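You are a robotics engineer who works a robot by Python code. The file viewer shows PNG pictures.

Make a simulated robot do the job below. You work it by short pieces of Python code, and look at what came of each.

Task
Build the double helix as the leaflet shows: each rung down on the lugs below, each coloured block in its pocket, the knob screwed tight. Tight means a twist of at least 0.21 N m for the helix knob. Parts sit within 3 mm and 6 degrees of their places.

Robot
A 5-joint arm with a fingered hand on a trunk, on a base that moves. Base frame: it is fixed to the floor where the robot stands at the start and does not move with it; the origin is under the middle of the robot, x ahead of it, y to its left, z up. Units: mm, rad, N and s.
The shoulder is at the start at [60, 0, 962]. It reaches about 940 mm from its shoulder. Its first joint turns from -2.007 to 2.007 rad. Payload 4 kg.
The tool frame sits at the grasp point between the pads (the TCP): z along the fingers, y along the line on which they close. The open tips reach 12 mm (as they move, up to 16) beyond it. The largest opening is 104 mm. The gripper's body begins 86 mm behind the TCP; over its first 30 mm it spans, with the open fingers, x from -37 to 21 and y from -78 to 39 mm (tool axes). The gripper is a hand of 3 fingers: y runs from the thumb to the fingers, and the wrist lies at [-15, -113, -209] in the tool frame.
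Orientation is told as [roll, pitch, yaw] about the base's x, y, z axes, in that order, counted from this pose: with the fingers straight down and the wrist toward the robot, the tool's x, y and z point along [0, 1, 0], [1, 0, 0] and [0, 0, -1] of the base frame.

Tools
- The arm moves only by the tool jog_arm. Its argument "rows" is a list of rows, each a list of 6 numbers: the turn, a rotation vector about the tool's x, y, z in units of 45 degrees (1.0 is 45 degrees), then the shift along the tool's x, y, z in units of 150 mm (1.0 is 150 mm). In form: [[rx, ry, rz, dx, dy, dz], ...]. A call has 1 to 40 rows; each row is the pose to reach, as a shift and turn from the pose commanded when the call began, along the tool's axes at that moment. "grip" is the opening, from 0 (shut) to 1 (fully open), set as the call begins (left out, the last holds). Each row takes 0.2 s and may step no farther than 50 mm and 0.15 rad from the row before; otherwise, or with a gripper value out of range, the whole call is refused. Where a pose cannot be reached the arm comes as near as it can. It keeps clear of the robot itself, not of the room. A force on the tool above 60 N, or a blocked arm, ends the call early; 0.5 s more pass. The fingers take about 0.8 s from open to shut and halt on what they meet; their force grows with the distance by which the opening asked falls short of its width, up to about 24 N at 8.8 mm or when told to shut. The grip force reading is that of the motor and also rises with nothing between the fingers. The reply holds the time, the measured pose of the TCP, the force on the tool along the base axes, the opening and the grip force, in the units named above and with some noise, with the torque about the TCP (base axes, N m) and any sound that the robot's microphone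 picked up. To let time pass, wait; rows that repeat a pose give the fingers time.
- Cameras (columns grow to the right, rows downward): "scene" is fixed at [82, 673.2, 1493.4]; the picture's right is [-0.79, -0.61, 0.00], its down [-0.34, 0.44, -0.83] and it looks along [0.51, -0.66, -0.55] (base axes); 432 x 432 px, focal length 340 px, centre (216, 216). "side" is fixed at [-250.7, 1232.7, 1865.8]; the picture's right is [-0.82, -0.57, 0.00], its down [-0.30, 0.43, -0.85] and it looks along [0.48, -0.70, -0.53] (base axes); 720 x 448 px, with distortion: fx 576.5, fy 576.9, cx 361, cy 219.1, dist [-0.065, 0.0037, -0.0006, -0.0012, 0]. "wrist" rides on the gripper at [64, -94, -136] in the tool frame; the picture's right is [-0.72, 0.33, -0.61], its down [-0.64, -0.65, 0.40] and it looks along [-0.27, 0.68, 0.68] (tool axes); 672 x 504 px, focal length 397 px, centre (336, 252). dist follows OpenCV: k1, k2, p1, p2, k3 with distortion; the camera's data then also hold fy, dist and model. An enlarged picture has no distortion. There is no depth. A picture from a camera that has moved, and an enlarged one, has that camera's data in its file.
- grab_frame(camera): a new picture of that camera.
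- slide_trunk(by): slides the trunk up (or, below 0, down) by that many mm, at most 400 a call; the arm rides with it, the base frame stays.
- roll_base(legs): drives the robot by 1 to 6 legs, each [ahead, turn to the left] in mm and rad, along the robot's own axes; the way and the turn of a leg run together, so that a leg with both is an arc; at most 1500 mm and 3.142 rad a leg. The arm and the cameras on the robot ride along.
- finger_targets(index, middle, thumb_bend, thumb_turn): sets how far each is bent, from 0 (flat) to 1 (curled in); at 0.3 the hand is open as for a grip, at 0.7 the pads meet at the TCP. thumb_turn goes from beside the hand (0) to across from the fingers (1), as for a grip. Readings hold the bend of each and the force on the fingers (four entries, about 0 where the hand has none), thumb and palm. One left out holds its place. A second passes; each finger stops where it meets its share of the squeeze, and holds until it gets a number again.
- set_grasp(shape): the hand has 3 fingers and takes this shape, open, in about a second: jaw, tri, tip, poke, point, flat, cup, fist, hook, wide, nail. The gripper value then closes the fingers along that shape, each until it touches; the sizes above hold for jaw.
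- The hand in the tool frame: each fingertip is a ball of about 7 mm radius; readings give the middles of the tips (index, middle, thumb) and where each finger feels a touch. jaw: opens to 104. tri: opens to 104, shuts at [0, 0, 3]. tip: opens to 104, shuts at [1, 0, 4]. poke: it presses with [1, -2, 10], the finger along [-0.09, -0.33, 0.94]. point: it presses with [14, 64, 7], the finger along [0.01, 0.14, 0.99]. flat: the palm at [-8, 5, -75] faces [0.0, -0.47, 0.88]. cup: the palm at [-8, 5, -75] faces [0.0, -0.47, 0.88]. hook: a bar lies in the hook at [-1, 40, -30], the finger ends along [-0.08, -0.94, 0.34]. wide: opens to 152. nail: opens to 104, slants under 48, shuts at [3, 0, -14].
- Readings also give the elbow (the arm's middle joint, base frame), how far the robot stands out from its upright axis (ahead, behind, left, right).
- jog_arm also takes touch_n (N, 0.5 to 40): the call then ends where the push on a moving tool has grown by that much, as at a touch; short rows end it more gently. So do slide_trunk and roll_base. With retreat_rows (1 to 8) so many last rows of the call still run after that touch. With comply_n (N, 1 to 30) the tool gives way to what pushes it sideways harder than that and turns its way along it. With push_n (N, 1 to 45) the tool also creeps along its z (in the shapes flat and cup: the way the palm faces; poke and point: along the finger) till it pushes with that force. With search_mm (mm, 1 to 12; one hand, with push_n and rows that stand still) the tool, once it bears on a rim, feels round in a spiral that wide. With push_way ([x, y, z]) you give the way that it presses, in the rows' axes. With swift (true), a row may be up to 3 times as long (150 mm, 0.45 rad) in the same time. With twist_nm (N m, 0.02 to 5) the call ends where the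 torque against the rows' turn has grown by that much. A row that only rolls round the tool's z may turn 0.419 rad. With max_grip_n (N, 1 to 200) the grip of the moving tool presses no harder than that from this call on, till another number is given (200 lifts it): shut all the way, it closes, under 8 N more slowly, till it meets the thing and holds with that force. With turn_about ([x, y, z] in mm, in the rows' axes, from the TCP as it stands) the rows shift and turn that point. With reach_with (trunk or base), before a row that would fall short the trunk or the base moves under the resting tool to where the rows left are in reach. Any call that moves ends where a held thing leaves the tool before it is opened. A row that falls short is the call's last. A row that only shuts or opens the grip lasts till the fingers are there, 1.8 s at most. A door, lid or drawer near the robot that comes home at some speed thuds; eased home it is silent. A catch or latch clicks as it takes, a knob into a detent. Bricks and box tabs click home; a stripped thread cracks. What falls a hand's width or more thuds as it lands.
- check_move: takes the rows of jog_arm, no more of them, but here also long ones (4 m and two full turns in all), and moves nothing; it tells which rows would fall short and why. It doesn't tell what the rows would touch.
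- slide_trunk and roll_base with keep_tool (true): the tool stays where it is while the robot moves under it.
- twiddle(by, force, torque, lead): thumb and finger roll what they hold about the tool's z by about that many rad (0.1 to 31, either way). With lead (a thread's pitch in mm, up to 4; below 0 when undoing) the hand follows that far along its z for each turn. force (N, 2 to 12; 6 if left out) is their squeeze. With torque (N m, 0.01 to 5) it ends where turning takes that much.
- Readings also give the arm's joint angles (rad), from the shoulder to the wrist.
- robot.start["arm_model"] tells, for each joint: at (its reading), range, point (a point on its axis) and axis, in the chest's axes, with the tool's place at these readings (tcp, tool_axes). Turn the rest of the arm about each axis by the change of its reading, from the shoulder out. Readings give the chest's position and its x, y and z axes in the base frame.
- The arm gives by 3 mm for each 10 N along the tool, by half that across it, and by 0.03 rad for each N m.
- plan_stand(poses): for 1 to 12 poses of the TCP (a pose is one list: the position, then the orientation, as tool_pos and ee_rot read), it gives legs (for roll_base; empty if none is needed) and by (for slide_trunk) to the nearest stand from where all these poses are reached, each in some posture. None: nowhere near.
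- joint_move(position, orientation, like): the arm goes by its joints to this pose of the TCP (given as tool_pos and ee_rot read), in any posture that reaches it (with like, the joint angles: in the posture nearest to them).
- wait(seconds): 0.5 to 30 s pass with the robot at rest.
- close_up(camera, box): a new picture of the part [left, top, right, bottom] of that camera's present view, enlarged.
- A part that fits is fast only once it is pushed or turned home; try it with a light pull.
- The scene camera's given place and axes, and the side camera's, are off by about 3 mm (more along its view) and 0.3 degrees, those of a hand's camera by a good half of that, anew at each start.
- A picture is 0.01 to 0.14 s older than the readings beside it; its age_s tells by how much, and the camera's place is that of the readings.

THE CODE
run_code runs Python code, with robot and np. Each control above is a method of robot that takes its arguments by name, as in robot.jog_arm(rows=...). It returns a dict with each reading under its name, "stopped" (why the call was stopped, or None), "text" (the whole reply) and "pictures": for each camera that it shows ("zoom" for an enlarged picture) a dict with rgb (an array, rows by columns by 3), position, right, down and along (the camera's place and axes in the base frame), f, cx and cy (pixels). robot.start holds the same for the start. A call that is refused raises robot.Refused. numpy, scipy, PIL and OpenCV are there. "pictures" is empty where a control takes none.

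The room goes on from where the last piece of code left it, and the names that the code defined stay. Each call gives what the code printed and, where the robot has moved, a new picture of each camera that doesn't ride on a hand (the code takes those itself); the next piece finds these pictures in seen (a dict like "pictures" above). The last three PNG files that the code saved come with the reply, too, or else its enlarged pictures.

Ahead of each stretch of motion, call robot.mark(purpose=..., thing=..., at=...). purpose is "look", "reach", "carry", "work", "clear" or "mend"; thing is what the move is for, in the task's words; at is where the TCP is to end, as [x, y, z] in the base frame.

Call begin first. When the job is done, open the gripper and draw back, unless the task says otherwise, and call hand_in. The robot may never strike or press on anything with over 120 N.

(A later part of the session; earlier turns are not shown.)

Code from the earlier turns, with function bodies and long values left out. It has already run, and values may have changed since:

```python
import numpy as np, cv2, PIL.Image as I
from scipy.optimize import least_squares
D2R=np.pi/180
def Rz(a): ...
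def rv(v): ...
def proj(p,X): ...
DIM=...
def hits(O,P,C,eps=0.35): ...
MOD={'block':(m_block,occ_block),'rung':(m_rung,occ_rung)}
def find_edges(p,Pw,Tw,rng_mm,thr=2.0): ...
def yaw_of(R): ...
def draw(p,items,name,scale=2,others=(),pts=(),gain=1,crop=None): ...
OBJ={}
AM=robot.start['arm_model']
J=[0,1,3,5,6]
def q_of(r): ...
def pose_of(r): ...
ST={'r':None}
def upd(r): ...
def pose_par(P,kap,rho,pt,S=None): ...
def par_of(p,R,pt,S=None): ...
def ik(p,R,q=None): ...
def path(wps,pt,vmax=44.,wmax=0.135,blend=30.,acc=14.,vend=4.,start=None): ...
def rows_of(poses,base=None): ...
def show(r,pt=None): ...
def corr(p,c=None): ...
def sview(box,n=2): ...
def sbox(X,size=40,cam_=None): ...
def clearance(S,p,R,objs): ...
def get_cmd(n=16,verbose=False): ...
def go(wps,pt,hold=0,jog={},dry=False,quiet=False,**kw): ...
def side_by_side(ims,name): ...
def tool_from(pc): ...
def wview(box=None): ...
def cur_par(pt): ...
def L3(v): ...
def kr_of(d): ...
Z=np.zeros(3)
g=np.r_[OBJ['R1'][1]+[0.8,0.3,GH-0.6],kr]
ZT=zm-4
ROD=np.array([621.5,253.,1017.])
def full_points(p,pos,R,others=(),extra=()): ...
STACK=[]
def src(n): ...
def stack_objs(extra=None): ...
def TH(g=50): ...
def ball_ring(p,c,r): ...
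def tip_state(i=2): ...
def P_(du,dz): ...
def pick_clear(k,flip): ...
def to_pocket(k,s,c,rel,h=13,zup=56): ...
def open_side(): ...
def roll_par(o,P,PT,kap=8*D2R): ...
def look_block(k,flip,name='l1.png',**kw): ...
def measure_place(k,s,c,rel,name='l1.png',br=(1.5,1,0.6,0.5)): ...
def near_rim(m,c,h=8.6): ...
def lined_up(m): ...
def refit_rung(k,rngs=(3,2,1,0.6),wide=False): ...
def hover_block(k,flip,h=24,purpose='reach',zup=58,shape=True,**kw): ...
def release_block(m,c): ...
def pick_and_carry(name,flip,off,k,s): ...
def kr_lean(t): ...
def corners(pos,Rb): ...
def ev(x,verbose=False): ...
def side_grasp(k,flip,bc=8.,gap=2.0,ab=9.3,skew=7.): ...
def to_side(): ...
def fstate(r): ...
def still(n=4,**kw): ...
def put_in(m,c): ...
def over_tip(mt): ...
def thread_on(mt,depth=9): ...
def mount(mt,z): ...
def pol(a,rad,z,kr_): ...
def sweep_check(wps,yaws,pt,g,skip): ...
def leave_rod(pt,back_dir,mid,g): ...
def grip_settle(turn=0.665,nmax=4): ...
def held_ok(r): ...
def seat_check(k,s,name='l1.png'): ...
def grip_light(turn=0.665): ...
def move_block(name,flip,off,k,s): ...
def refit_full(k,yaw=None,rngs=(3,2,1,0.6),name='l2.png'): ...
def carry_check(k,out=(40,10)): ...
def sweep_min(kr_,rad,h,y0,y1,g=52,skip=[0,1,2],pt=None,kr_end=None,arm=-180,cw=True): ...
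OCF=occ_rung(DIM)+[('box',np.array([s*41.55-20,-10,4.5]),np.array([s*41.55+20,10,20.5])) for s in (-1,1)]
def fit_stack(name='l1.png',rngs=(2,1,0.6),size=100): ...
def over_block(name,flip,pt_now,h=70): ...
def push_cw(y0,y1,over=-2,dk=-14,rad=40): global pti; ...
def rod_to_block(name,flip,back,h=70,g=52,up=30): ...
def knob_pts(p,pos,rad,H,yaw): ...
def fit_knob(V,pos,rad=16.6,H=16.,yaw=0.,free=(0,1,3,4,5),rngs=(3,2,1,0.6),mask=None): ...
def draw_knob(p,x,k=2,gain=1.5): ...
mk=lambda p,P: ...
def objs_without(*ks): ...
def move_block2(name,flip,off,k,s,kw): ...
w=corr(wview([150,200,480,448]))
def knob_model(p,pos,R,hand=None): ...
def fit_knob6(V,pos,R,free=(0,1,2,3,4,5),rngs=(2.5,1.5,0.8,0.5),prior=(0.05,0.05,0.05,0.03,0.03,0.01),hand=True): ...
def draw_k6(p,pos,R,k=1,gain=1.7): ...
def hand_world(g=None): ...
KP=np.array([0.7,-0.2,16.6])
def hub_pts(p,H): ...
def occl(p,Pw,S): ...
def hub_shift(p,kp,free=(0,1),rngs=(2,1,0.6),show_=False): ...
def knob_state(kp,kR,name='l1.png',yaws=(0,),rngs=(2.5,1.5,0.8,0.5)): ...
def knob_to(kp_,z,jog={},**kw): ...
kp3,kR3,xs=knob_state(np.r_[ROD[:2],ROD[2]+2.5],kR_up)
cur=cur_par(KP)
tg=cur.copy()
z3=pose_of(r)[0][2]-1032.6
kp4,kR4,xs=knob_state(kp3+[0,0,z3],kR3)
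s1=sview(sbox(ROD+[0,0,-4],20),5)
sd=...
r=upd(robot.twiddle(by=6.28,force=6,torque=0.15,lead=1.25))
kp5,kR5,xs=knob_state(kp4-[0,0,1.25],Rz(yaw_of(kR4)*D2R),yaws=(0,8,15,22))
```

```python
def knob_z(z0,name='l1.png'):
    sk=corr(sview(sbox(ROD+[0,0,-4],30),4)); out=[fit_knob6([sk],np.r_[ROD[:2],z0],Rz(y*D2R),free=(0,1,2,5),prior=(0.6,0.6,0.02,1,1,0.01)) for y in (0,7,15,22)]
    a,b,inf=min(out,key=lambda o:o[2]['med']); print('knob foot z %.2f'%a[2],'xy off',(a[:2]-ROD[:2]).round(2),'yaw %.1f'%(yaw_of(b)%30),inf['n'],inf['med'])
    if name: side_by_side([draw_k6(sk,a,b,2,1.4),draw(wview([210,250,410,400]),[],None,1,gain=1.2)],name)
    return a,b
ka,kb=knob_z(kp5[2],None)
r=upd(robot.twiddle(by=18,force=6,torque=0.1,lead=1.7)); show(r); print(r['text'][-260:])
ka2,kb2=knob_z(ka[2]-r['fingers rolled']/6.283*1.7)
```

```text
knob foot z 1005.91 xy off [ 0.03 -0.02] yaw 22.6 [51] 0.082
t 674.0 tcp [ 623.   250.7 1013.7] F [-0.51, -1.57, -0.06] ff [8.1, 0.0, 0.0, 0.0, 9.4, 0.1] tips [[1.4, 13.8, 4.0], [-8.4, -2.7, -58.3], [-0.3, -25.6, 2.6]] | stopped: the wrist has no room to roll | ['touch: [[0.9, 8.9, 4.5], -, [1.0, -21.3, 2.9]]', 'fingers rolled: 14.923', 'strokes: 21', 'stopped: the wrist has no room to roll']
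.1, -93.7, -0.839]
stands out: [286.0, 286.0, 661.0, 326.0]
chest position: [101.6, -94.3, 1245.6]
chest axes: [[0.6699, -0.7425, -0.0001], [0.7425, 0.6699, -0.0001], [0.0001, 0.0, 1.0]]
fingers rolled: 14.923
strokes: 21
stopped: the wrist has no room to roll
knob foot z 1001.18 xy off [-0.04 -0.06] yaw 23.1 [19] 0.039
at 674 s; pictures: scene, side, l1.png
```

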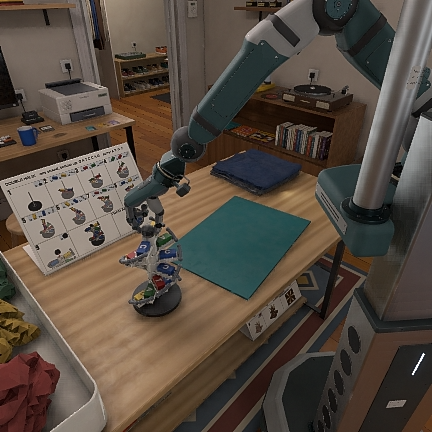

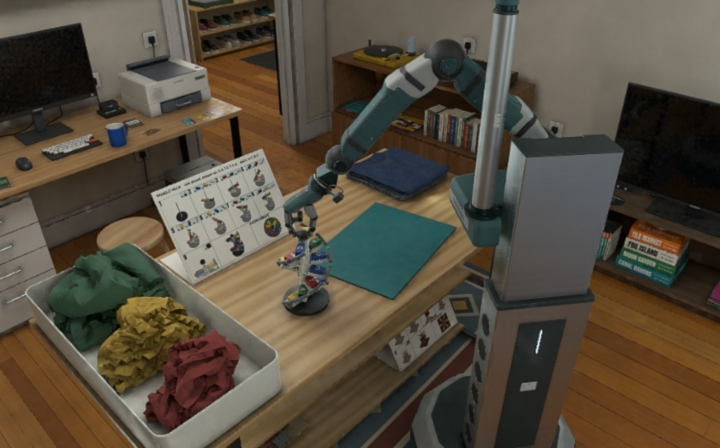

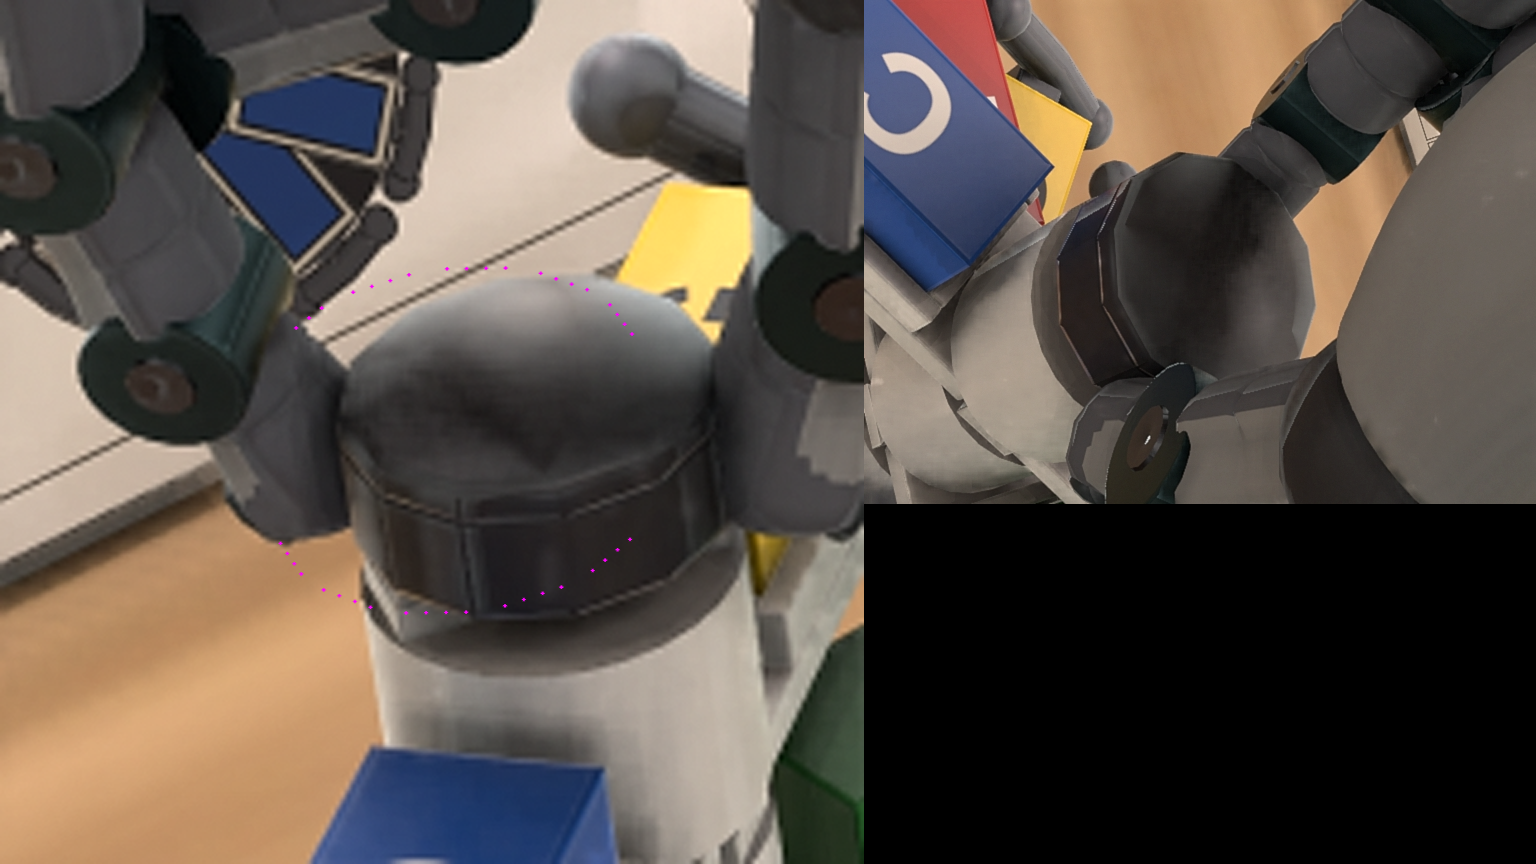

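```python
print(r['text'])
p_=corr(sview(sbox(np.r_[ROD[:2],900],130),4)); im=draw(p_,[],None,2,gain=1.25)
for kind,a,b in STACK:
    P,_,_=full_points(p_,a,b)
    for u,v in proj(p_,P[::2]@b.T+a)*2: cv2.circle(im,(int((u-.5)*16),int((v-.5)*16)),14,(255,0,255),-1,cv2.LINE_AA,4)
I.fromarray(im).save('l1.png')
print(MOD['stand'][1](DIM),ZT)
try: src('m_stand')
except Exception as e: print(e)
```

```text
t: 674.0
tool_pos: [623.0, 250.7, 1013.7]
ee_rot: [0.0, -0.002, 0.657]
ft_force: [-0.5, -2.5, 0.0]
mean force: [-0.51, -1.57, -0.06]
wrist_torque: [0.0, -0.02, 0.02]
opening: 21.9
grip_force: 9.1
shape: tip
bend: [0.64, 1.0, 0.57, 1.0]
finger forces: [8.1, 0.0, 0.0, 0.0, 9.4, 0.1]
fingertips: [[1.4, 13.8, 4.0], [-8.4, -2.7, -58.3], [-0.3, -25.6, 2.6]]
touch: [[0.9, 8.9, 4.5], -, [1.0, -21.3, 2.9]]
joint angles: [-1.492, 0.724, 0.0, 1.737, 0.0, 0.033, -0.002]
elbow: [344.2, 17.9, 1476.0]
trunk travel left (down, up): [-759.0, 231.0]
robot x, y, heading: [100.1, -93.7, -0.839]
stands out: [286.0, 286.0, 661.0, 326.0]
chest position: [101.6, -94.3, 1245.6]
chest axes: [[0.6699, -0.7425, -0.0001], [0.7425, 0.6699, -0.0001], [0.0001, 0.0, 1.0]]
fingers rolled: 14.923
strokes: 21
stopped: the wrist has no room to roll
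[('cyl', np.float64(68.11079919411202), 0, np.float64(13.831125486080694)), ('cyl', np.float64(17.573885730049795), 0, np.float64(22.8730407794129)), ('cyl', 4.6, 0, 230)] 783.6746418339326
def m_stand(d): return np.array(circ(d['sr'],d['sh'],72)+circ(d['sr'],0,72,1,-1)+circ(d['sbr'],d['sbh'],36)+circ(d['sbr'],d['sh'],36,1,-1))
at 674 s; pictures: l1.png
```

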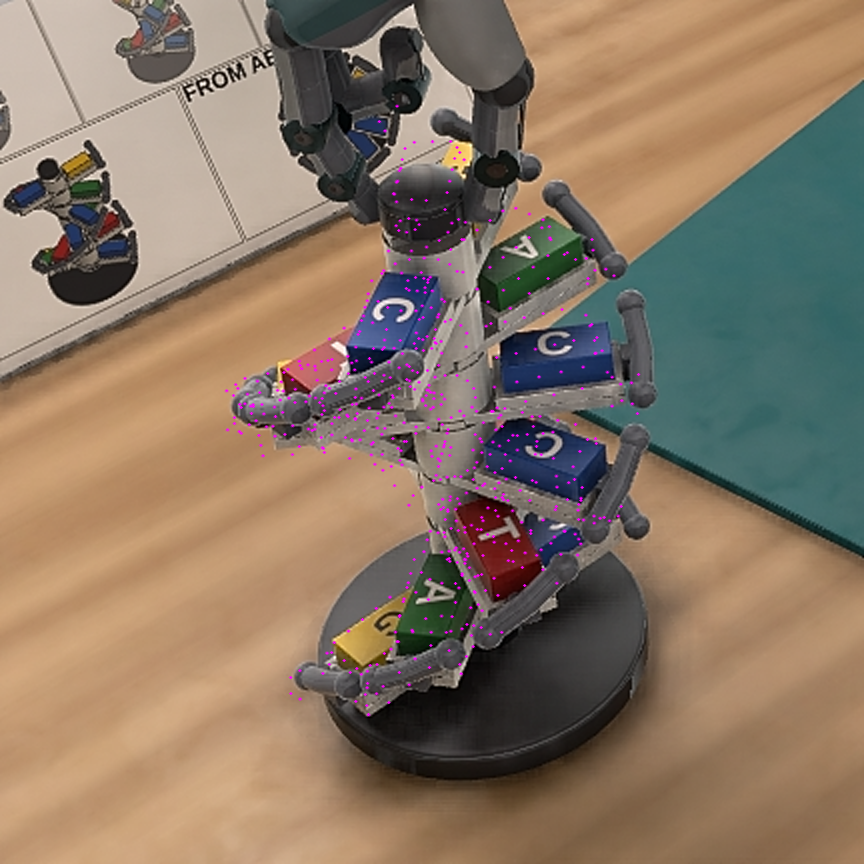

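```python
def fit_model(x0=None,name='l1.png',rngs=(6,4,3,2,1,0.6),each=True,size=130,views=None):
    """whole model as one body: x,y of the foot, lean (2), yaw; then each rung's own yaw and height"""
    p=corr(sview(sbox(np.r_[ROD[:2],900],size),4)); V=[p]; base=np.r_[ROD[:2],ZT]; x=np.zeros(5) if x0 is None else np.array(x0,float)
    def body(x): return base+[x[0],x[1],0],rv(np.r_[x[2:4]*D2R,0])@Rz(x[4]*D2R)
    def parts(x):
        c,R=body(x); return [(c+R@[0,0,a[2]-ZT],R@b) for k,a,b in STACK]
    a_=np.arange(72)*np.pi/36; C=np.c_[np.cos(a_),np.sin(a_),0*a_]; Tc=np.c_[-np.sin(a_),np.cos(a_),0*a_]
    def points(x):
        c,R=body(x); PR=parts(x); out=[]; H=hand_world()
        for i,(a,b) in enumerate(PR):
            P,T,wt=full_points(p,a,b); Pw=P@b.T+a; keep=occl(p,Pw,H)&~hits([('cyl',16.5,1005,1020)],Pw-np.r_[a[:2],0],p['position']-np.r_[a[:2],0],0)
            for j,(a2,b2) in enumerate(PR):
                if j!=i: keep&=~hits(OCF,(Pw-a2)@b2,(p['position']-a2)@b2,0)
            out.append((i,Pw[keep],(T@b.T)[keep],wt[keep]))
        v=p['position']-c; front=C@v>0
        Pw=np.where(front[:,None],C*DIM['sr'],C*DIM['sr']+[0,0,DIM['sh']])@rv(np.r_[x[2:4]*D2R,0]).T+c; keep=np.ones(72,bool)
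        for a2,b2 in PR: keep&=~hits(OCF,(Pw-a2)@b2,(p['position']-a2)@b2,0)
        out.append((-1,Pw[keep],Tc[keep],np.ones(keep.sum())*1.5)); return out
    for rg in rngs:
        c,R=body(x); obs=[]
        for i,Pw,T,wt in points(x):
            q,n,ok,w,ppm=find_edges(p,Pw,T,rg); obs.append((i,((Pw-c)@R)[ok],q[ok],n[ok],(w*wt)[ok]/ppm))
        def res(x):
            c,R=body(x); r=np.concatenate([((proj(p,P@R.T+c)-q)*n).sum(1)*w for i,P,q,n,w in obs]); f=max(0.2,rg*0.3)
            return np.sign(r)*f*np.sqrt(np.log1p((r/f)**2))
        x=least_squares(res,x).x
    r=res(x); c,R=body(x); print('foot shift',x[:2].round(2),'lean',x[2:4].round(2),'turn %.1f'%x[4],'n',len(r),'med %.2f'%np.median(np.abs(r)),'top at',(c+R@[0,0,ROD[2]-ZT]).round(2))
    if name:
        im=draw(p,[],None,2,gain=1.25)
        for i,Pw,T,wt in points(x):
            for u,v in proj(p,Pw)*2: cv2.circle(im,(int((u-.5)*16),int((v-.5)*16)),13,(255,0,255),-1,cv2.LINE_AA,4)
        I.fromarray(im).save(name)
    return x,np.median(np.abs(r)),body(x)
outs=[fit_model([-5,-3.5,0,0,t],name=None) for t in (-5,-9,-13)]
xm=min(outs,key=lambda o:o[1])[0]
xm,md,bd=fit_model(xm,rngs=(2,1,0.6))
```

```text
foot shift [-9.96 -1.8 ] lean [0.29 1.02] turn -8.3 n 716 med 0.22 top at [ 616.16  249.26 1016.31]
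foot shift [-9.94 -1.82] lean [0.29 1.02] turn -8.3 n 720 med 0.22 top at [ 616.18  249.26 1016.31]
foot shift [-9.96 -1.8 ] lean [0.3  1.02] turn -8.3 n 719 med 0.22 top at [ 616.17  249.24 1016.31]
foot shift [-9.97 -1.77] lean [0.31 1.02] turn -8.3 n 717 med 0.22 top at [ 616.17  249.23 1016.31]
at 674 s; pictures: l1.png
```

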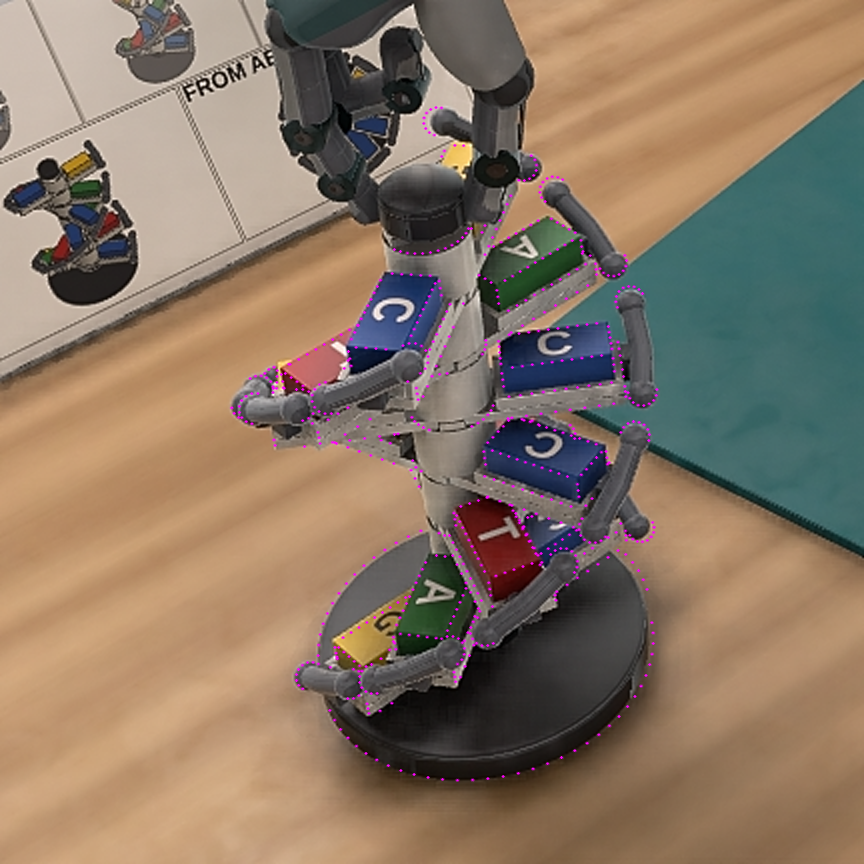

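```python
cur=cur_par(Z); print(cur[:3].round(2),np.array(ST['r']['tool_pos']))
tg=cur.copy(); tg[:3]+=[-4.0,0.6,-1.3]
robot.mark(purpose='mend',thing='helix stand',at=L3(tg[:3]))
r=go([tg],Z,vmax=1.2,vend=0.8,acc=1,hold=2,jog=dict(touch_n=6))
xm,md,bd=fit_model(xm*[1,1,0.3,0.3,1],rngs=(4,3,2,1,0.6))
```

```text
[ 622.23  250.84 1014.3 ] [ 623.   250.7 1013.7]
t 675.4 tcp [ 621.2  249.8 1015.3] F [4.51, -2.45, -0.11] pt [ 621.2  249.8 1015.3] ff [23.2, 0.1, 0.0, 0.0, 21.6, 0.0] tips [[-0.3, 13.8, 3.9], [-8.4, -2.7, -58.3], [0.7, -24.6, 3.2]] | stopped: None | ['touch: [[1.9, 10.1, 3.8], -, [1.3, -19.6, 3.7]]', "joints allow a turn about the tool's z of: [0.0, 0.0]"]
   off aim [ 2.97 -1.64  2.3 ] meas-cmd [ 2.84 -1.55  2.08] joints [ 4.9 -2.8 -0.5 -1.6  2.3] last dq [-2. -1.  5. -4. -0.]
foot shift [-9.91 -2.01] lean [0.13 0.76] turn -8.3 n 712 med 0.22 top at [ 615.18  249.72 1016.33]
at 675 s; pictures: scene, side, l1.png
```

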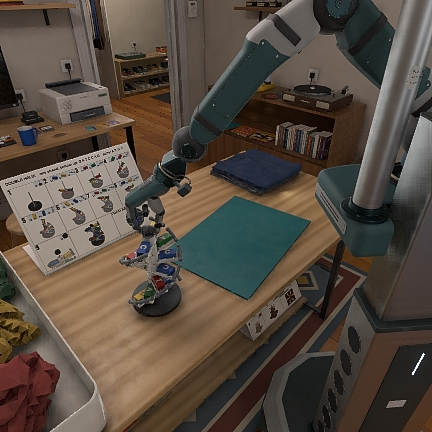

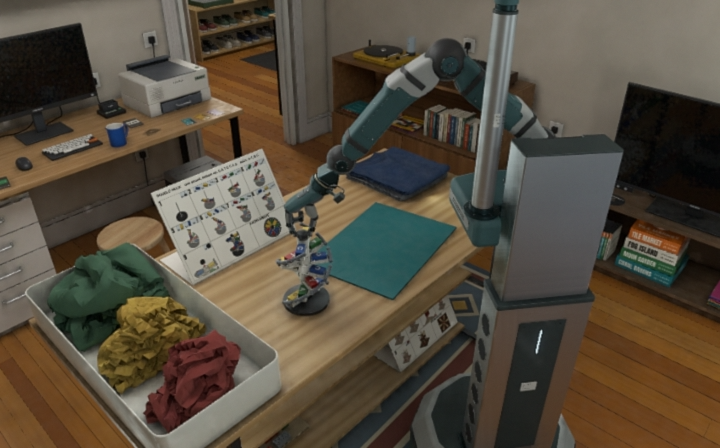

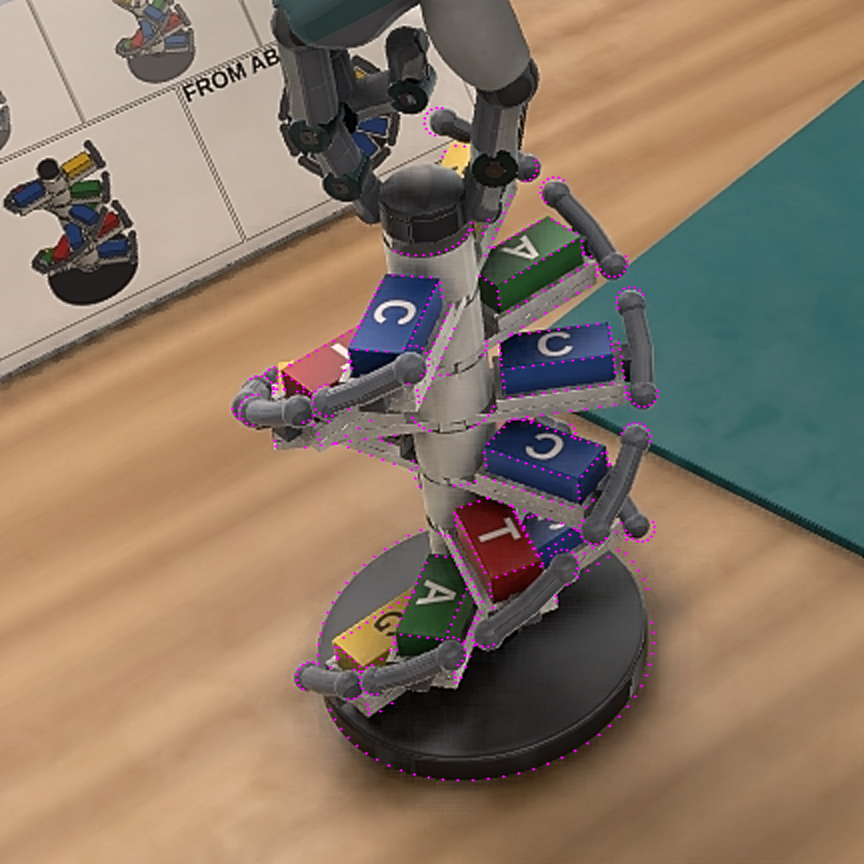

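```python
print(ST['r']['wrist_torque'],[ (k,v[1].round(2)) for k,v in OBJ.items() if v[0]=='stand'])
def ring_fit(p,c0,rings,free=(0,1),rngs=(4,3,2,1,0.6),keepf=None):
    x=np.zeros(5); free=list(free); a_=np.arange(90)*np.pi/45; C=np.c_[np.cos(a_),np.sin(a_),0*a_]; Tc=np.c_[-np.sin(a_),np.cos(a_),0*a_]
    v=p['position']-c0; fr=C@v/np.linalg.norm(v[:2]); P=[];T=[]
    for rad,z,side in rings:
        m_=np.ones(90,bool) if side==0 else fr*side>0.1; P.append(C[m_]*rad+[0,0,z]); T.append(Tc[m_])
    P=np.concatenate(P); T=np.concatenate(T)
    if keepf: k=keepf(P+c0); P,T=P[k],T[k]
    W=lambda x:P@rv(np.r_[x[3:]*D2R,0]).T+c0+x[:3]
    for rg in rngs:
        q,n,ok,w,ppm=find_edges(p,W(x),T,rg)
        def res(d):
            y=x.copy(); y[free]=d; r=(((proj(p,W(y))-q)*n).sum(1)*w/ppm)[ok]; f=max(0.12,rg*0.25); return np.r_[np.sign(r)*f*np.sqrt(np.log1p((r/f)**2)),d*0.01]
        x[free]=least_squares(res,x[free]).x
    return x,int(ok.sum()),np.median(np.abs(res(x[free]))),W(x)
def dots(p,Pw,k=2,gain=1.4,col=(255,0,255)):
    im=draw(p,[],None,k,gain=gain)
    for u,v in proj(p,Pw)*k: cv2.circle(im,(int((u-.5)*16),int((v-.5)*16)),16,col,-1,cv2.LINE_AA,4)
    return im
pb=corr(sview(sbox(np.r_[ROD[:2]+[-8,-2],ZT+10],80),4))
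PR=[(bd[0]+bd[1]@[0,0,a[2]-ZT],bd[1]@b) for k,a,b in STACK]
def kf(Pw,p=pb):
    keep=np.ones(len(Pw),bool)
    for a2,b2 in PR: keep&=~hits(OCF,(Pw-a2)@b2,(p['position']-a2)@b2,0)
    return keep
c0=np.r_[ROD[:2]+[-8,-2],ZT]
for free in ((0,1),(0,1,2),(0,1,2,3,4)):
    x,n,md,Pw=ring_fit(pb,c0,[(DIM['sr'],0,1),(DIM['sr'],DIM['sh'],-1)],free=free,keepf=kf); print(free,(c0+x[:3]).round(2),x[3:].round(2),n,round(md,3))
    if free==(0,1): im1=dots(pb,Pw)
ph=corr(sview(sbox(np.r_[615,250,1000],30),4)); c1=np.r_[615.5,250,STACK[-1][1][2]+27.7]
x,n,md,Pw=ring_fit(ph,c1,[(16,0,1)],rngs=(2,1,0.6)); print('hub',(c1+x[:3]).round(2),n,md)
side_by_side([im1,dots(ph,Pw)],'l1.png')
```

```text
[0.02, -0.05, -0.03] []
(0, 1) [613.69 250.92 783.67] [0. 0.] 47 0.097
(0, 1, 2) [625.49 241.74 765.92] [0. 0.] 64 0.116
(0, 1, 2, 3, 4) [622.81 244.11 769.23] [0.88 0.42] 64 0.069
hub [ 613.6   250.35 1001.19] 42 0.044530781509100476
at 675 s; pictures: l1.png
```

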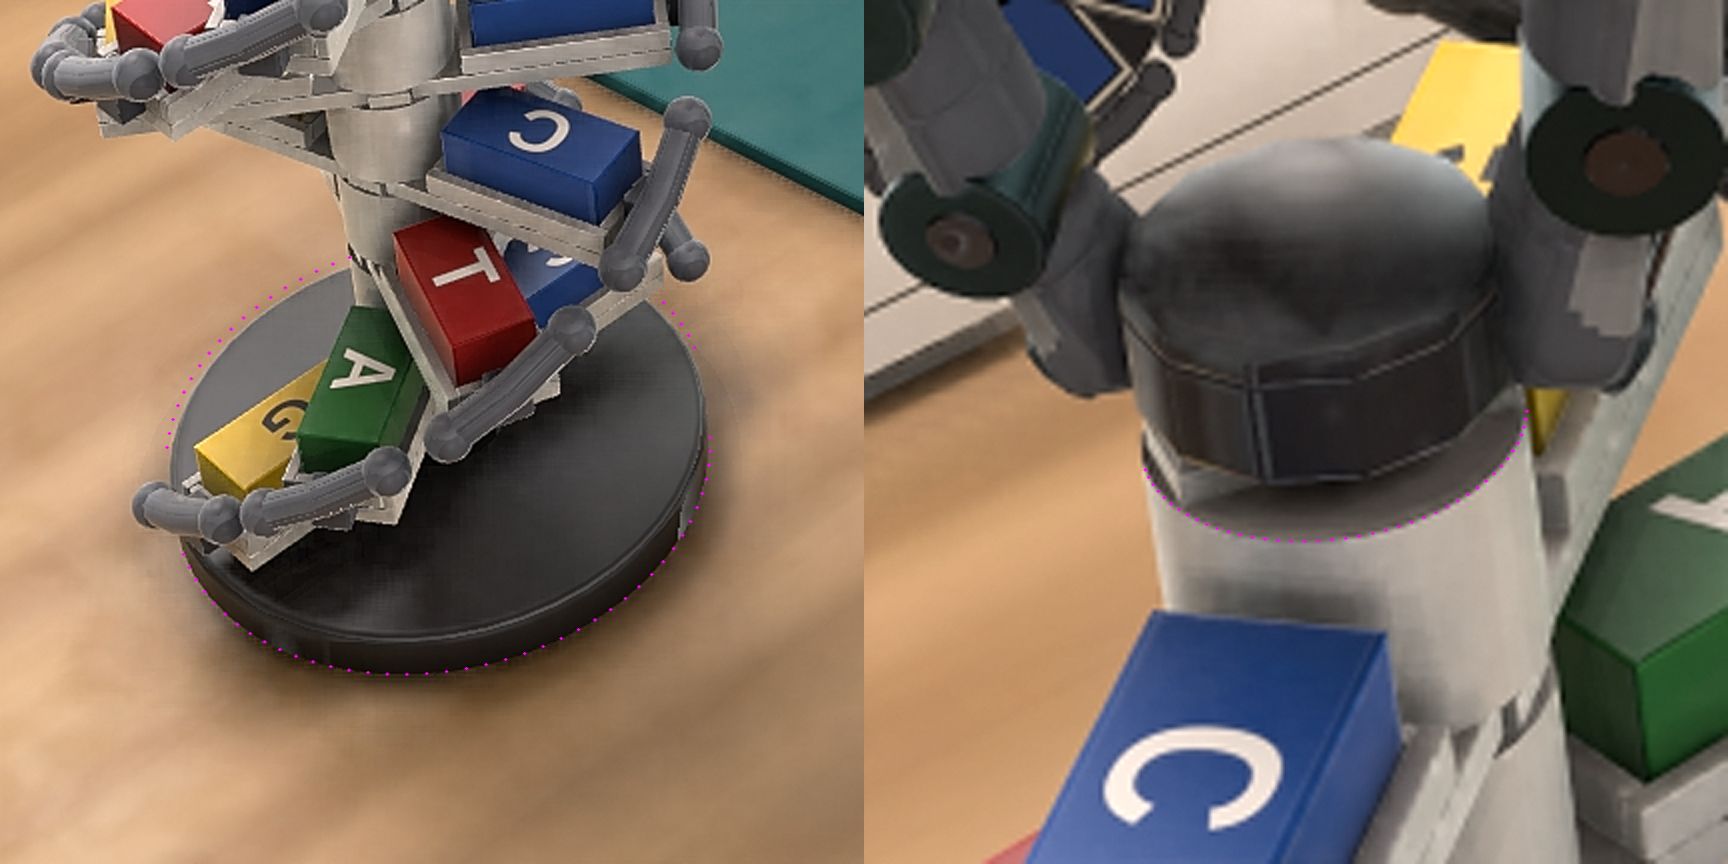

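```python
ROD_OLD=ROD.copy(); ROD=np.array([613.6,250.4,ROD[2]])
STACK=[(k,np.r_[ROD[:2],a[2]],Rz(-8.3*D2R)@b) for k,a,b in STACK]
fit_stack(size=115,rngs=(3,2,1,0.6))
def kl(t):
    k=kr_lean(abs(t)); return np.array([k[0],abs(k[1])*np.sign(t)])
PT=np.array([0.2,-1.0,3.6]); ZG=1011.9
for t in (-25,-20,-10,0,10,20,25,30):
    k=kl(t); p,R,_=pose_par(np.r_[ROD[:2],ZG],k[0],k[1],PT); S=TH(31); keep=np.ones(len(S),bool)
    print(t,np.degrees(k).round(1),'pinch line az %.1f slope %.2f'%(np.degrees(np.arctan2(R[1,1],R[0,1])),np.degrees(R[2,1])),ik(p,R)[0].round(2),clearance(S,p,R,stack_objs()))
```

```text
rung 1 z 807.95 (step 0.00) yaw 84.3 off nominal -7.7 n 66 med 0.21
rung 2 z 834.96 (step 27.01) yaw 118.8 off nominal -9.2 n 69 med 0.14
rung 3 z 863.63 (step 28.67) yaw 154.8 off nominal -9.2 n 87 med 0.11
rung 4 z 890.31 (step 26.68) yaw 11.8 off nominal -8.2 n 92 med 0.17
rung 5 z 918.01 (step 27.70) yaw 48.7 off nominal -7.3 n 110 med 0.15
rung 6 z 946.62 (step 28.61) yaw 85.2 off nominal -6.8 n 116 med 0.20
rung 7 z 973.74 (step 27.12) yaw 119.7 off nominal -8.3 n 154 med 0.15
-25 [ 43.6 -37.8] pinch line az 69.9 slope 0.00 [-1.55  0.69  1.85 -0.16 -0.66] {'s6': (4.7, 18), 's5': (30.8, 18), 's4': (59.1, 0)}
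-20 [ 41.4 -31.2] pinch line az 64.6 slope 0.00 [-1.54  0.7   1.82 -0.09 -0.54] {'s6': (4.8, 18), 's5': (30.9, 18), 's4': (59.2, 0)}
-10 [ 38.1 -16.3] pinch line az 52.2 slope 0.00 [-1.52  0.7   1.77  0.   -0.29] {'s6': (4.9, 18), 's5': (31.1, 0), 's4': (59.3, 0)}
0 [37.  0.] pinch line az 38.1 slope 0.00 [-1.5   0.71  1.76  0.03 -0.  ] {'s6': (5.1, 18), 's5': (31.2, 0), 's4': (59.5, 0)}
10 [38.1 16.3] pinch line az 24.2 slope 0.00 [-1.49  0.7   1.8  -0.02  0.28] {'s6': (5.2, 18), 's5': (31.3, 0), 's4': (59.6, 0)}
20 [41.4 31.2] pinch line az 12.1 slope 0.00 [-1.47  0.69  1.86 -0.14  0.54] {'s6': (5.2, 18), 's5': (31.4, 18), 's4': (59.7, 0)}
25 [43.6 37.8] pinch line az 6.9 slope 0.00 [-1.47  0.69  1.9  -0.22  0.66] {'s6': (5.3, 18), 's5': (31.5, 18), 's4': (59.8, 0)}
30 [46.2 43.8] pinch line az 2.5 slope 0.00 [-1.47  0.7   1.94 -0.31  0.76] {'s6': (5.3, 18), 's5': (31.5, 18), 's4': (59.9, 0)}
at 675 s; pictures: l1.png
```

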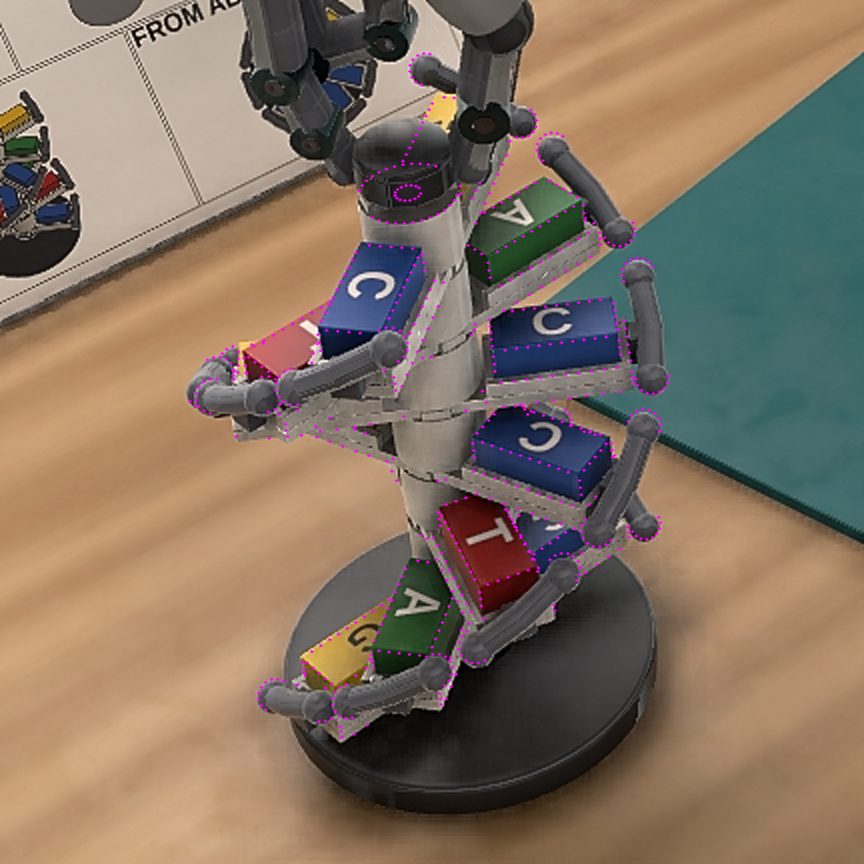

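```python
def go2(wps,pt,pre=0,hold=0,jog={},**kw):
    cur_par(Z); C=ST['cmd']; ps_=[C]*pre+path(wps,pt,start=par_of(*C,pt),**kw); ps_+=[ps_[-1]]*hold
    q=q_of(ST['r']); lim=np.array(AM['range'])[J]
    for p,R in ps_:
        q,e=ik(p,R,q); assert e<3 and (q>lim[:,0]+0.01).all() and (q<lim[:,1]-0.01).all()
    r=upd(robot.jog_arm(rows=rows_of(ps_,C),**jog)); ST['cmd']=get_cmd(); ST['cmd_t']=r['t']; show(r,pt); print('   torque',r['wrist_torque'],len(ps_),'rows'); return r
T0=-22
wps=[np.r_[ROD[:2]+[0.3,0.2],ZG,kl(t)] for t in (-6,-14,T0)]
robot.mark(purpose='reach',thing='helix knob',at=L3(pose_par(wps[-1][:3],*wps[-1][3:],PT)[0]))
r=go2(wps,PT,pre=2,blend=1,vmax=6,wmax=0.1,jog=dict(grip=0.43))
def knob_in_hand(name='l1.png'):
    wk=corr(wview([210,250,410,400])); sk=corr(sview(sbox(np.r_[ROD[:2],1008],32),4)); foot=np.r_[ROD[:2],1001.2]
    a,b,inf=min([fit_knob6([sk],foot,Rz(y*D2R),free=(0,1,5),rngs=(4,2.5,1.5,0.8,0.5)) for y in (0,7,15,22)],key=lambda o:o[2]['med']/o[2]['n'][0]); print('scene: knob at',a[:2].round(2),'yaw %.1f'%(yaw_of(b)%30),inf['n'],inf['med'])
    a2,b2,inf=min([fit_knob6([wk],a,b@Rz(y*D2R),free=(0,1,5),rngs=(4,2.5,1.5,0.8,0.5)) for y in (0,7,-7,15)],key=lambda o:o[2]['med']/o[2]['n'][0]); tp,R=tool_from(wk)
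    h=R.T@(a2+[0,0,11]-tp); print('wrist: knob at',a2[:2].round(2),'yaw %.1f'%(yaw_of(b2)%30),inf['n'],inf['med'],'| head middle in the hand',h.round(2),'tips',ST['r']['fingertips'][0],ST['r']['fingertips'][2])
    side_by_side([draw_k6(wk,a2,b2,1,1.3),draw_k6(sk,a,b,1.17,1.4)],name); return a,b,a2,b2,h
ks=knob_in_hand()
```

```text
t 678.7 tcp [ 613.4  253.7 1015.5] F [-0.8, 0.4, -0.1] pt [ 614.1  252.3 1012.1] ff [0.0, 0.0, 0.0, 0.1, 0.1, 0.1] tips [[0.5, 29.9, 3.8], [-8.9, -4.0, -47.4], [-0.3, -31.0, 3.0]] | stopped: None | ["joints allow a turn about the tool's z of: [0.0, 0.0]"]
   torque [-0.06, -0.01, 0.01] 9 rows
scene: knob at [616.75 248.27] yaw 27.6 [52] 0.088
wrist: knob at [617.85 251.85] yaw 28.3 [54] 0.054 | head middle in the hand [-3.11  0.06  5.27] tips [0.5, 29.9, 3.8] [-0.3, -31.0, 3.0]
at 679 s; pictures: scene, side, l1.png
```

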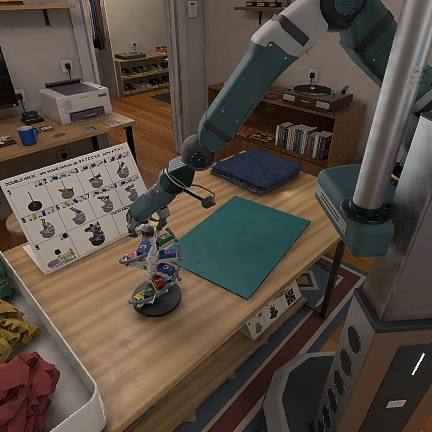

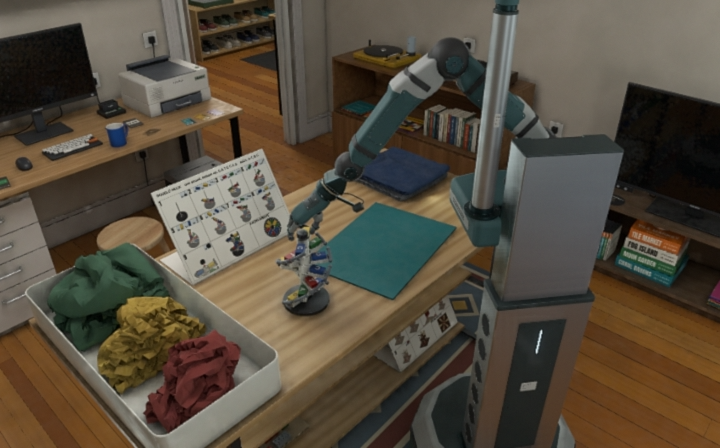

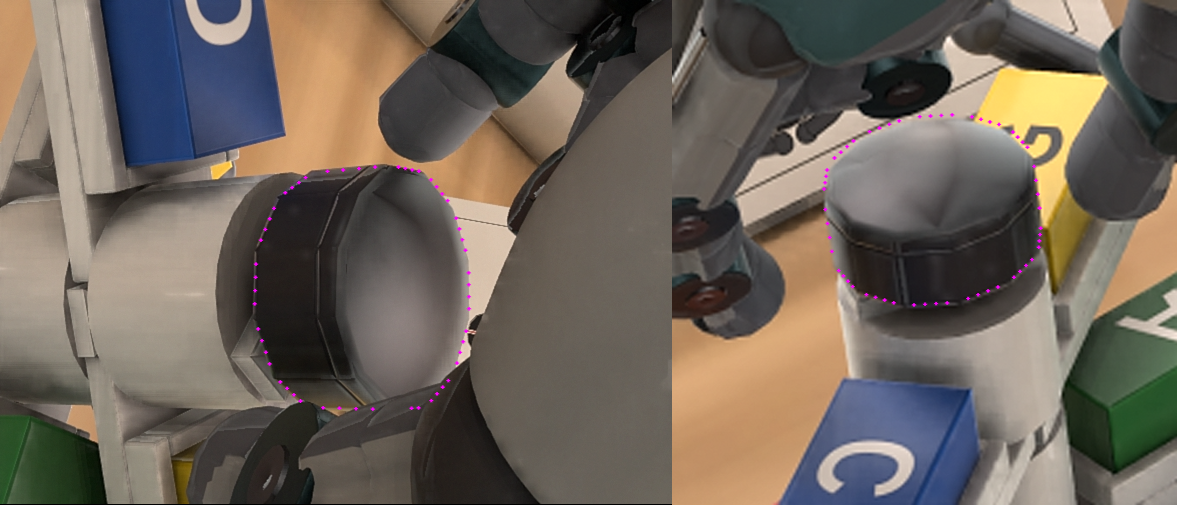

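```python
def knob_joint(name='l1.png',z0=1001.2):
    wk=corr(wview([210,250,410,400])); sk=corr(sview(sbox(np.r_[ROD[:2],1008],32),4)); foot=np.r_[ROD[:2],z0]
    a,b,inf=min([fit_knob6([sk],foot,Rz(y*D2R),free=(0,1,5),rngs=(4,2.5,1.5,0.8,0.5)) for y in (0,7,15,22)],key=lambda o:o[2]['med']/o[2]['n'][0])
    x,n,md,Pw=ring_fit(sk,np.r_[a[:2],STACK[-1][1][2]+27.5],[(16,0,1)],rngs=(2,1,0.6),keepf=lambda P:occl(sk,P,hand_world())); print('scene: knob',a[:2].round(2),'hub',(a[:2]+x[:2]).round(2),n,round(md,3))
    a2,b2,i2=fit_knob6([wk,sk],a,b,free=(0,1,2,5),rngs=(4,2.5,1.5,0.8,0.5),prior=(0.02,0.02,0.02,1,1,0.01)); print('both: knob',a2.round(2),'yaw %.1f'%(yaw_of(b2)%30),i2['n'],i2['med'])
    a3,b3,i3=fit_knob6([wk],a2,b2,free=(0,1,2,5),rngs=(2.5,1.5,0.8,0.5),prior=(0.25,0.25,0.25,1,1,0.01)); tp,R=tool_from(wk); h=R.T@(a3+[0,0,11]-tp)
    print('wrist: knob',a3.round(2),i3['n'],i3['med'],'| head middle in the hand',h.round(2))
    side_by_side([draw_k6(wk,a3,b3,1,1.3),draw_k6(sk,a2,b2,1.17,1.4)],name); return a,a2,a3,b3
k1,k2,k3,kb3=knob_joint()
p,R=pose_of(ST['r']); print('pinch centre read',(p+R@PT).round(2))
pb=corr(sview(sbox(np.r_[ROD[:2],ZT+10],80),4)); x,n,md,Pw=ring_fit(pb,np.r_[ROD[:2],ZT],[(DIM['sr'],0,1)],keepf=lambda P:kf(P,pb)); print('foot',(ROD[:2]+x[:2]).round(2),n,md)
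```

```text
scene: knob [616.76 248.27] hub [614.81 249.89] 39 0.038
both: knob [ 614.19  250.32 1003.62] yaw 28.9 [47, 48] 0.089
wrist: knob [ 615.13  250.98 1003.02] [52] 0.118 | head middle in the hand [-1.8  -1.81  2.77]
pinch centre read [ 614.08  252.32 1012.09]
foot [613.74 251.06] 42 0.09139820856185293
at 679 s; pictures: l1.png
```

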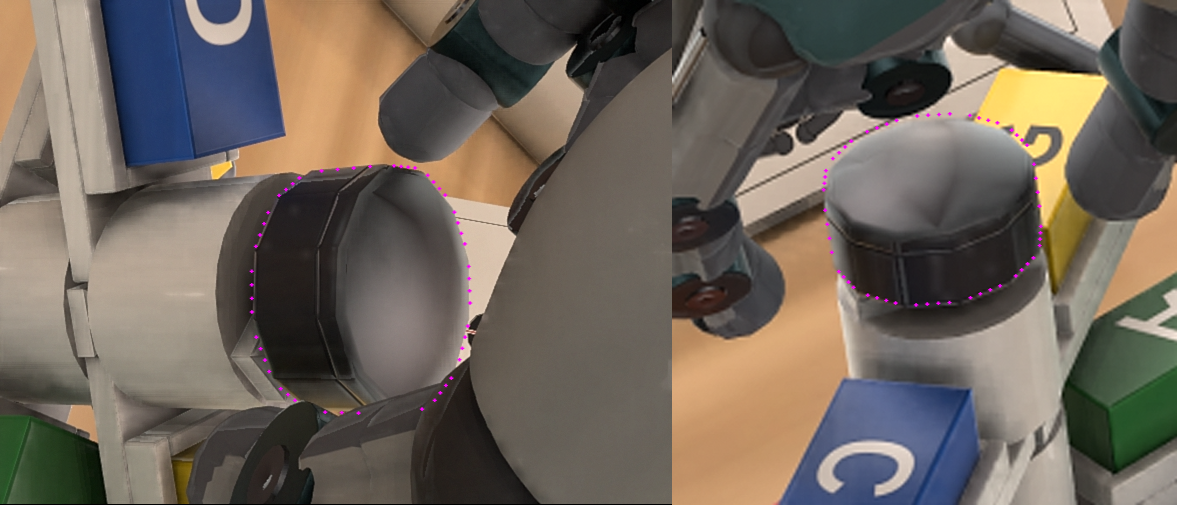

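```python
w=wview([250,290,350,380],4); g=draw(w,[],None,2,gain=1.0).astype(float); g=(255*(g/255)**0.55).astype(np.uint8)
I.fromarray(g).save('l1.png')
```

```text
Traceback (most recent call last):
  File "code265", line 1, in <module>
    w=wview([250,290,350,380],4); g=draw(w,[],None,2,gain=1.0).astype(float); g=(255*(g/255)**0.55).astype(np.uint8)
TypeError: wview() takes from 0 to 1 positional arguments but 2 were given
at 679 s; pictures: none, as the robot has not moved
```

```python
g=np.mean([robot.close_up(camera='wrist',box=[240,290,352,374])['pictures']['zoom']['rgb'].astype(float) for i in range(6)],0)
g=(255*(g/255)**0.55).astype(np.uint8); I.fromarray(cv2.resize(g,None,fx=2,fy=2,interpolation=cv2.INTER_CUBIC)).save('l1.png')
```

```text
at 679 s; pictures: l1.png
```

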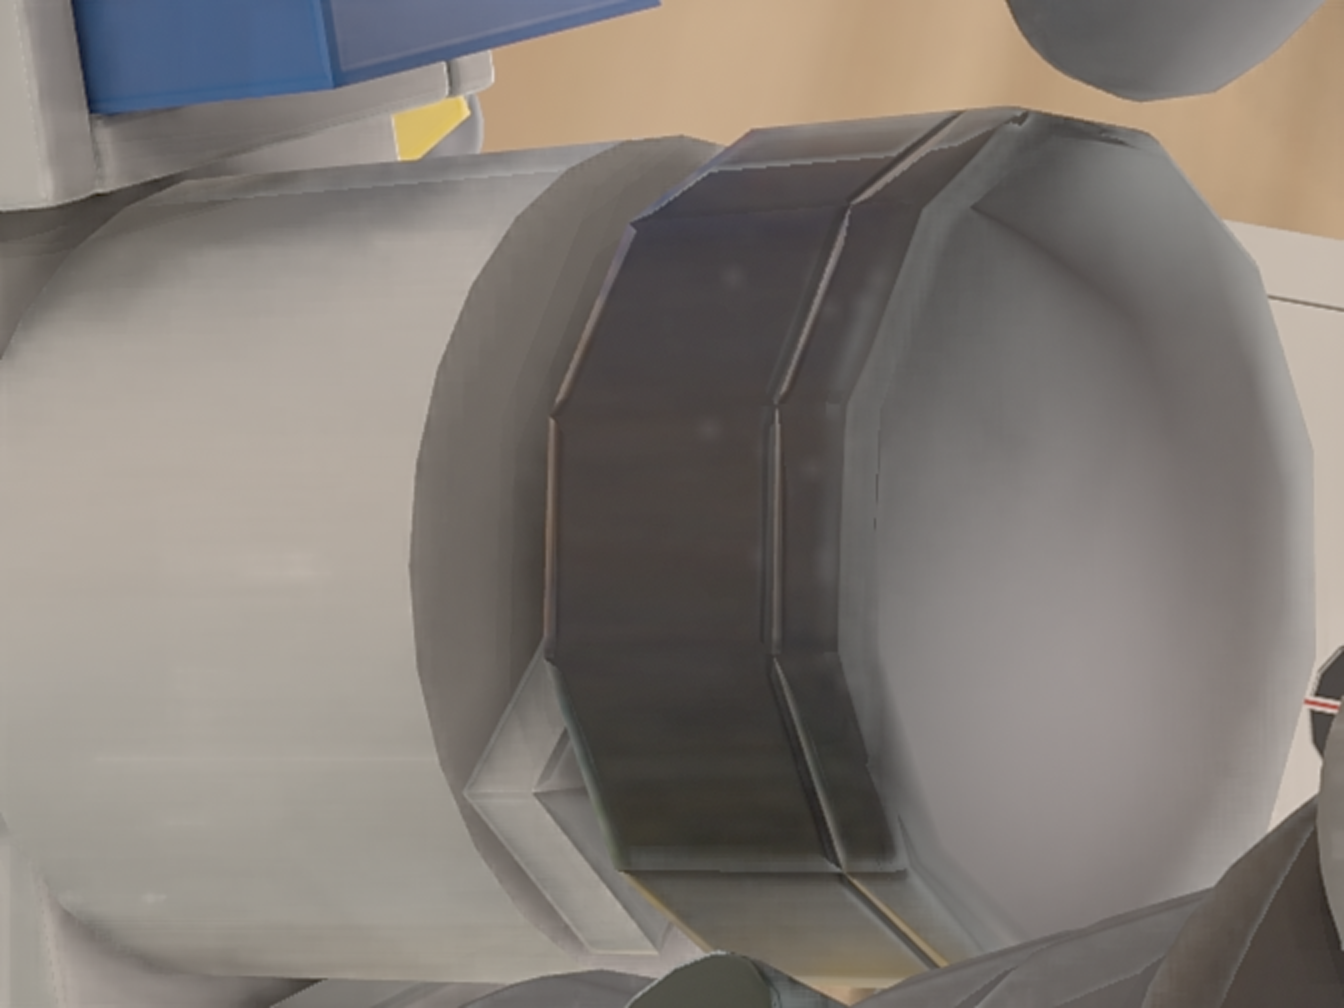

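```python
KC=np.array([614.9,249.8]); ROD[:2]=[614.7,250.0]
def torque(n=8):
    T=[];F=[]
    for i in range(n):
        c=robot.grab_frame(camera='wrist')
        if 'wrist_torque' not in c: print(list(c.keys())); return None
        T.append(c['wrist_torque']); F.append(c['ft_force'])
    T=np.array(T); F=np.array(F); print('torque',T.mean(0).round(3),'+-',T.std(0).round(3),'force',F.mean(0).round(2),'t',c['t']); return T.mean(0)
tq0=torque()
robot.mark(purpose='work',thing='helix knob',at=L3(np.r_[KC,1015]))
r=go2([np.r_[KC,ZG+0.8,kl(T0)]],PT,hold=3,vmax=1.5,vend=1.5,jog=dict(grip=0.0,max_grip_n=200))
print(r.get('touch'),r['grip_force']); tq1=torque()
```

```text
['stopped', 'text', 'taken', 'pictures']
t 680.1 tcp [ 614.9  250.7 1016.6] F [0.32, 0.15, 0.15] pt [ 615.6  249.3 1013.2] ff [21.1, 0.0, 0.0, 0.0, 20.7, 0.1] tips [[1.3, 17.9, 4.2], [-7.6, -4.4, -49.5], [1.1, -21.6, 2.0]] | stopped: None | ['touch: [[1.8, 15.2, 2.9], -, [0.0, -15.7, 2.6]]', "joints allow a turn about the tool's z of: [0.0, 0.0]"]
   torque [0.03, -0.06, -0.13] 5 rows
[[1.8, 15.2, 2.9], None, [0.0, -15.7, 2.6]] 24.2
['stopped', 'text', 'taken', 'pictures']
at 680 s; pictures: scene, side
```

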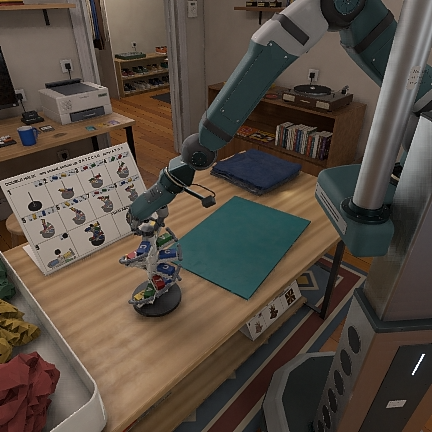

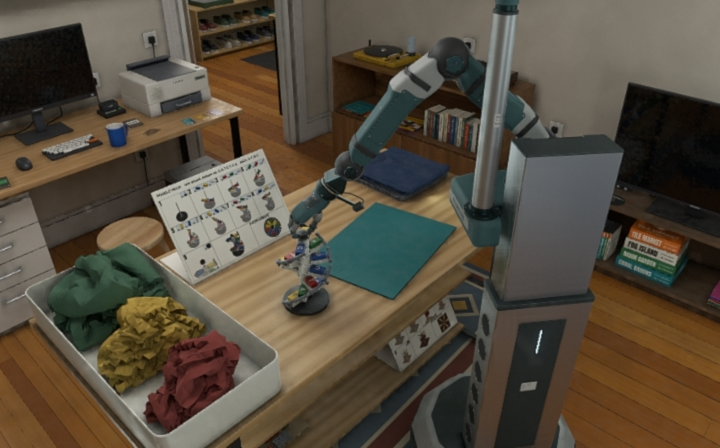

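```python
ZP=ZG+0.8-2.5
def stroke(t0,t1,twist,wmax=0.035,hold=2):
    n=max(1,int(abs(t1-t0)/4)); wps=[np.r_[KC,ZP,kl(t)] for t in np.linspace(t0,t1,n+1)[1:]]
    r=go2(wps,PT,hold=hold,blend=0.3,vmax=1.5,vend=1.5,wmax=wmax,jog=dict(twist_nm=twist)); p,R=pose_of(r); Cp,CR=ST['cmd']
    print('   pinch line az %.1f, lean commanded %.1f'%(np.degrees(np.arctan2(R[1,1],R[0,1])),np.degrees(np.arcsin(CR[2,0]))),[l for l in r['text'].split('\n') if 'sound' in l or 'heard' in l]); return r
print(np.degrees(np.arcsin(ST['cmd'][1][2,0])))
r=stroke(T0,-8,0.3)
k1,k2,k3,kb3=knob_joint(z0=1003.2)
```

```text
-22.01561206148688
t 683.1 tcp [ 614.7  252.2 1014.6] F [3.17, -1.03, 4.22] pt [ 614.3  251.3 1011. ] ff [22.6, 0.0, 0.0, 0.0, 22.0, 0.0] tips [[2.6, 17.2, 3.9], [-8.3, -2.1, -57.7], [-2.9, -20.9, 1.5]] | stopped: None | ['touch: [[1.9, 12.8, 4.5], -, [-2.1, -15.7, 2.3]]', "joints allow a turn about the tool's z of: [0.0, 0.0]"]
   torque [0.09, -0.09, 0.14] 14 rows
   pinch line az 49.4, lean commanded -8.0 []
scene: knob [614.51 250.19] hub [614.7  249.95] 41 0.025
both: knob [ 614.18  250.19 1002.84] yaw 17.3 [22, 32] 0.12
wrist: knob [ 614.4   250.39 1001.66] [34] 0.123 | head middle in the hand [-0.39 -1.76  2.16]
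at 683 s; pictures: scene, side, l1.png
```

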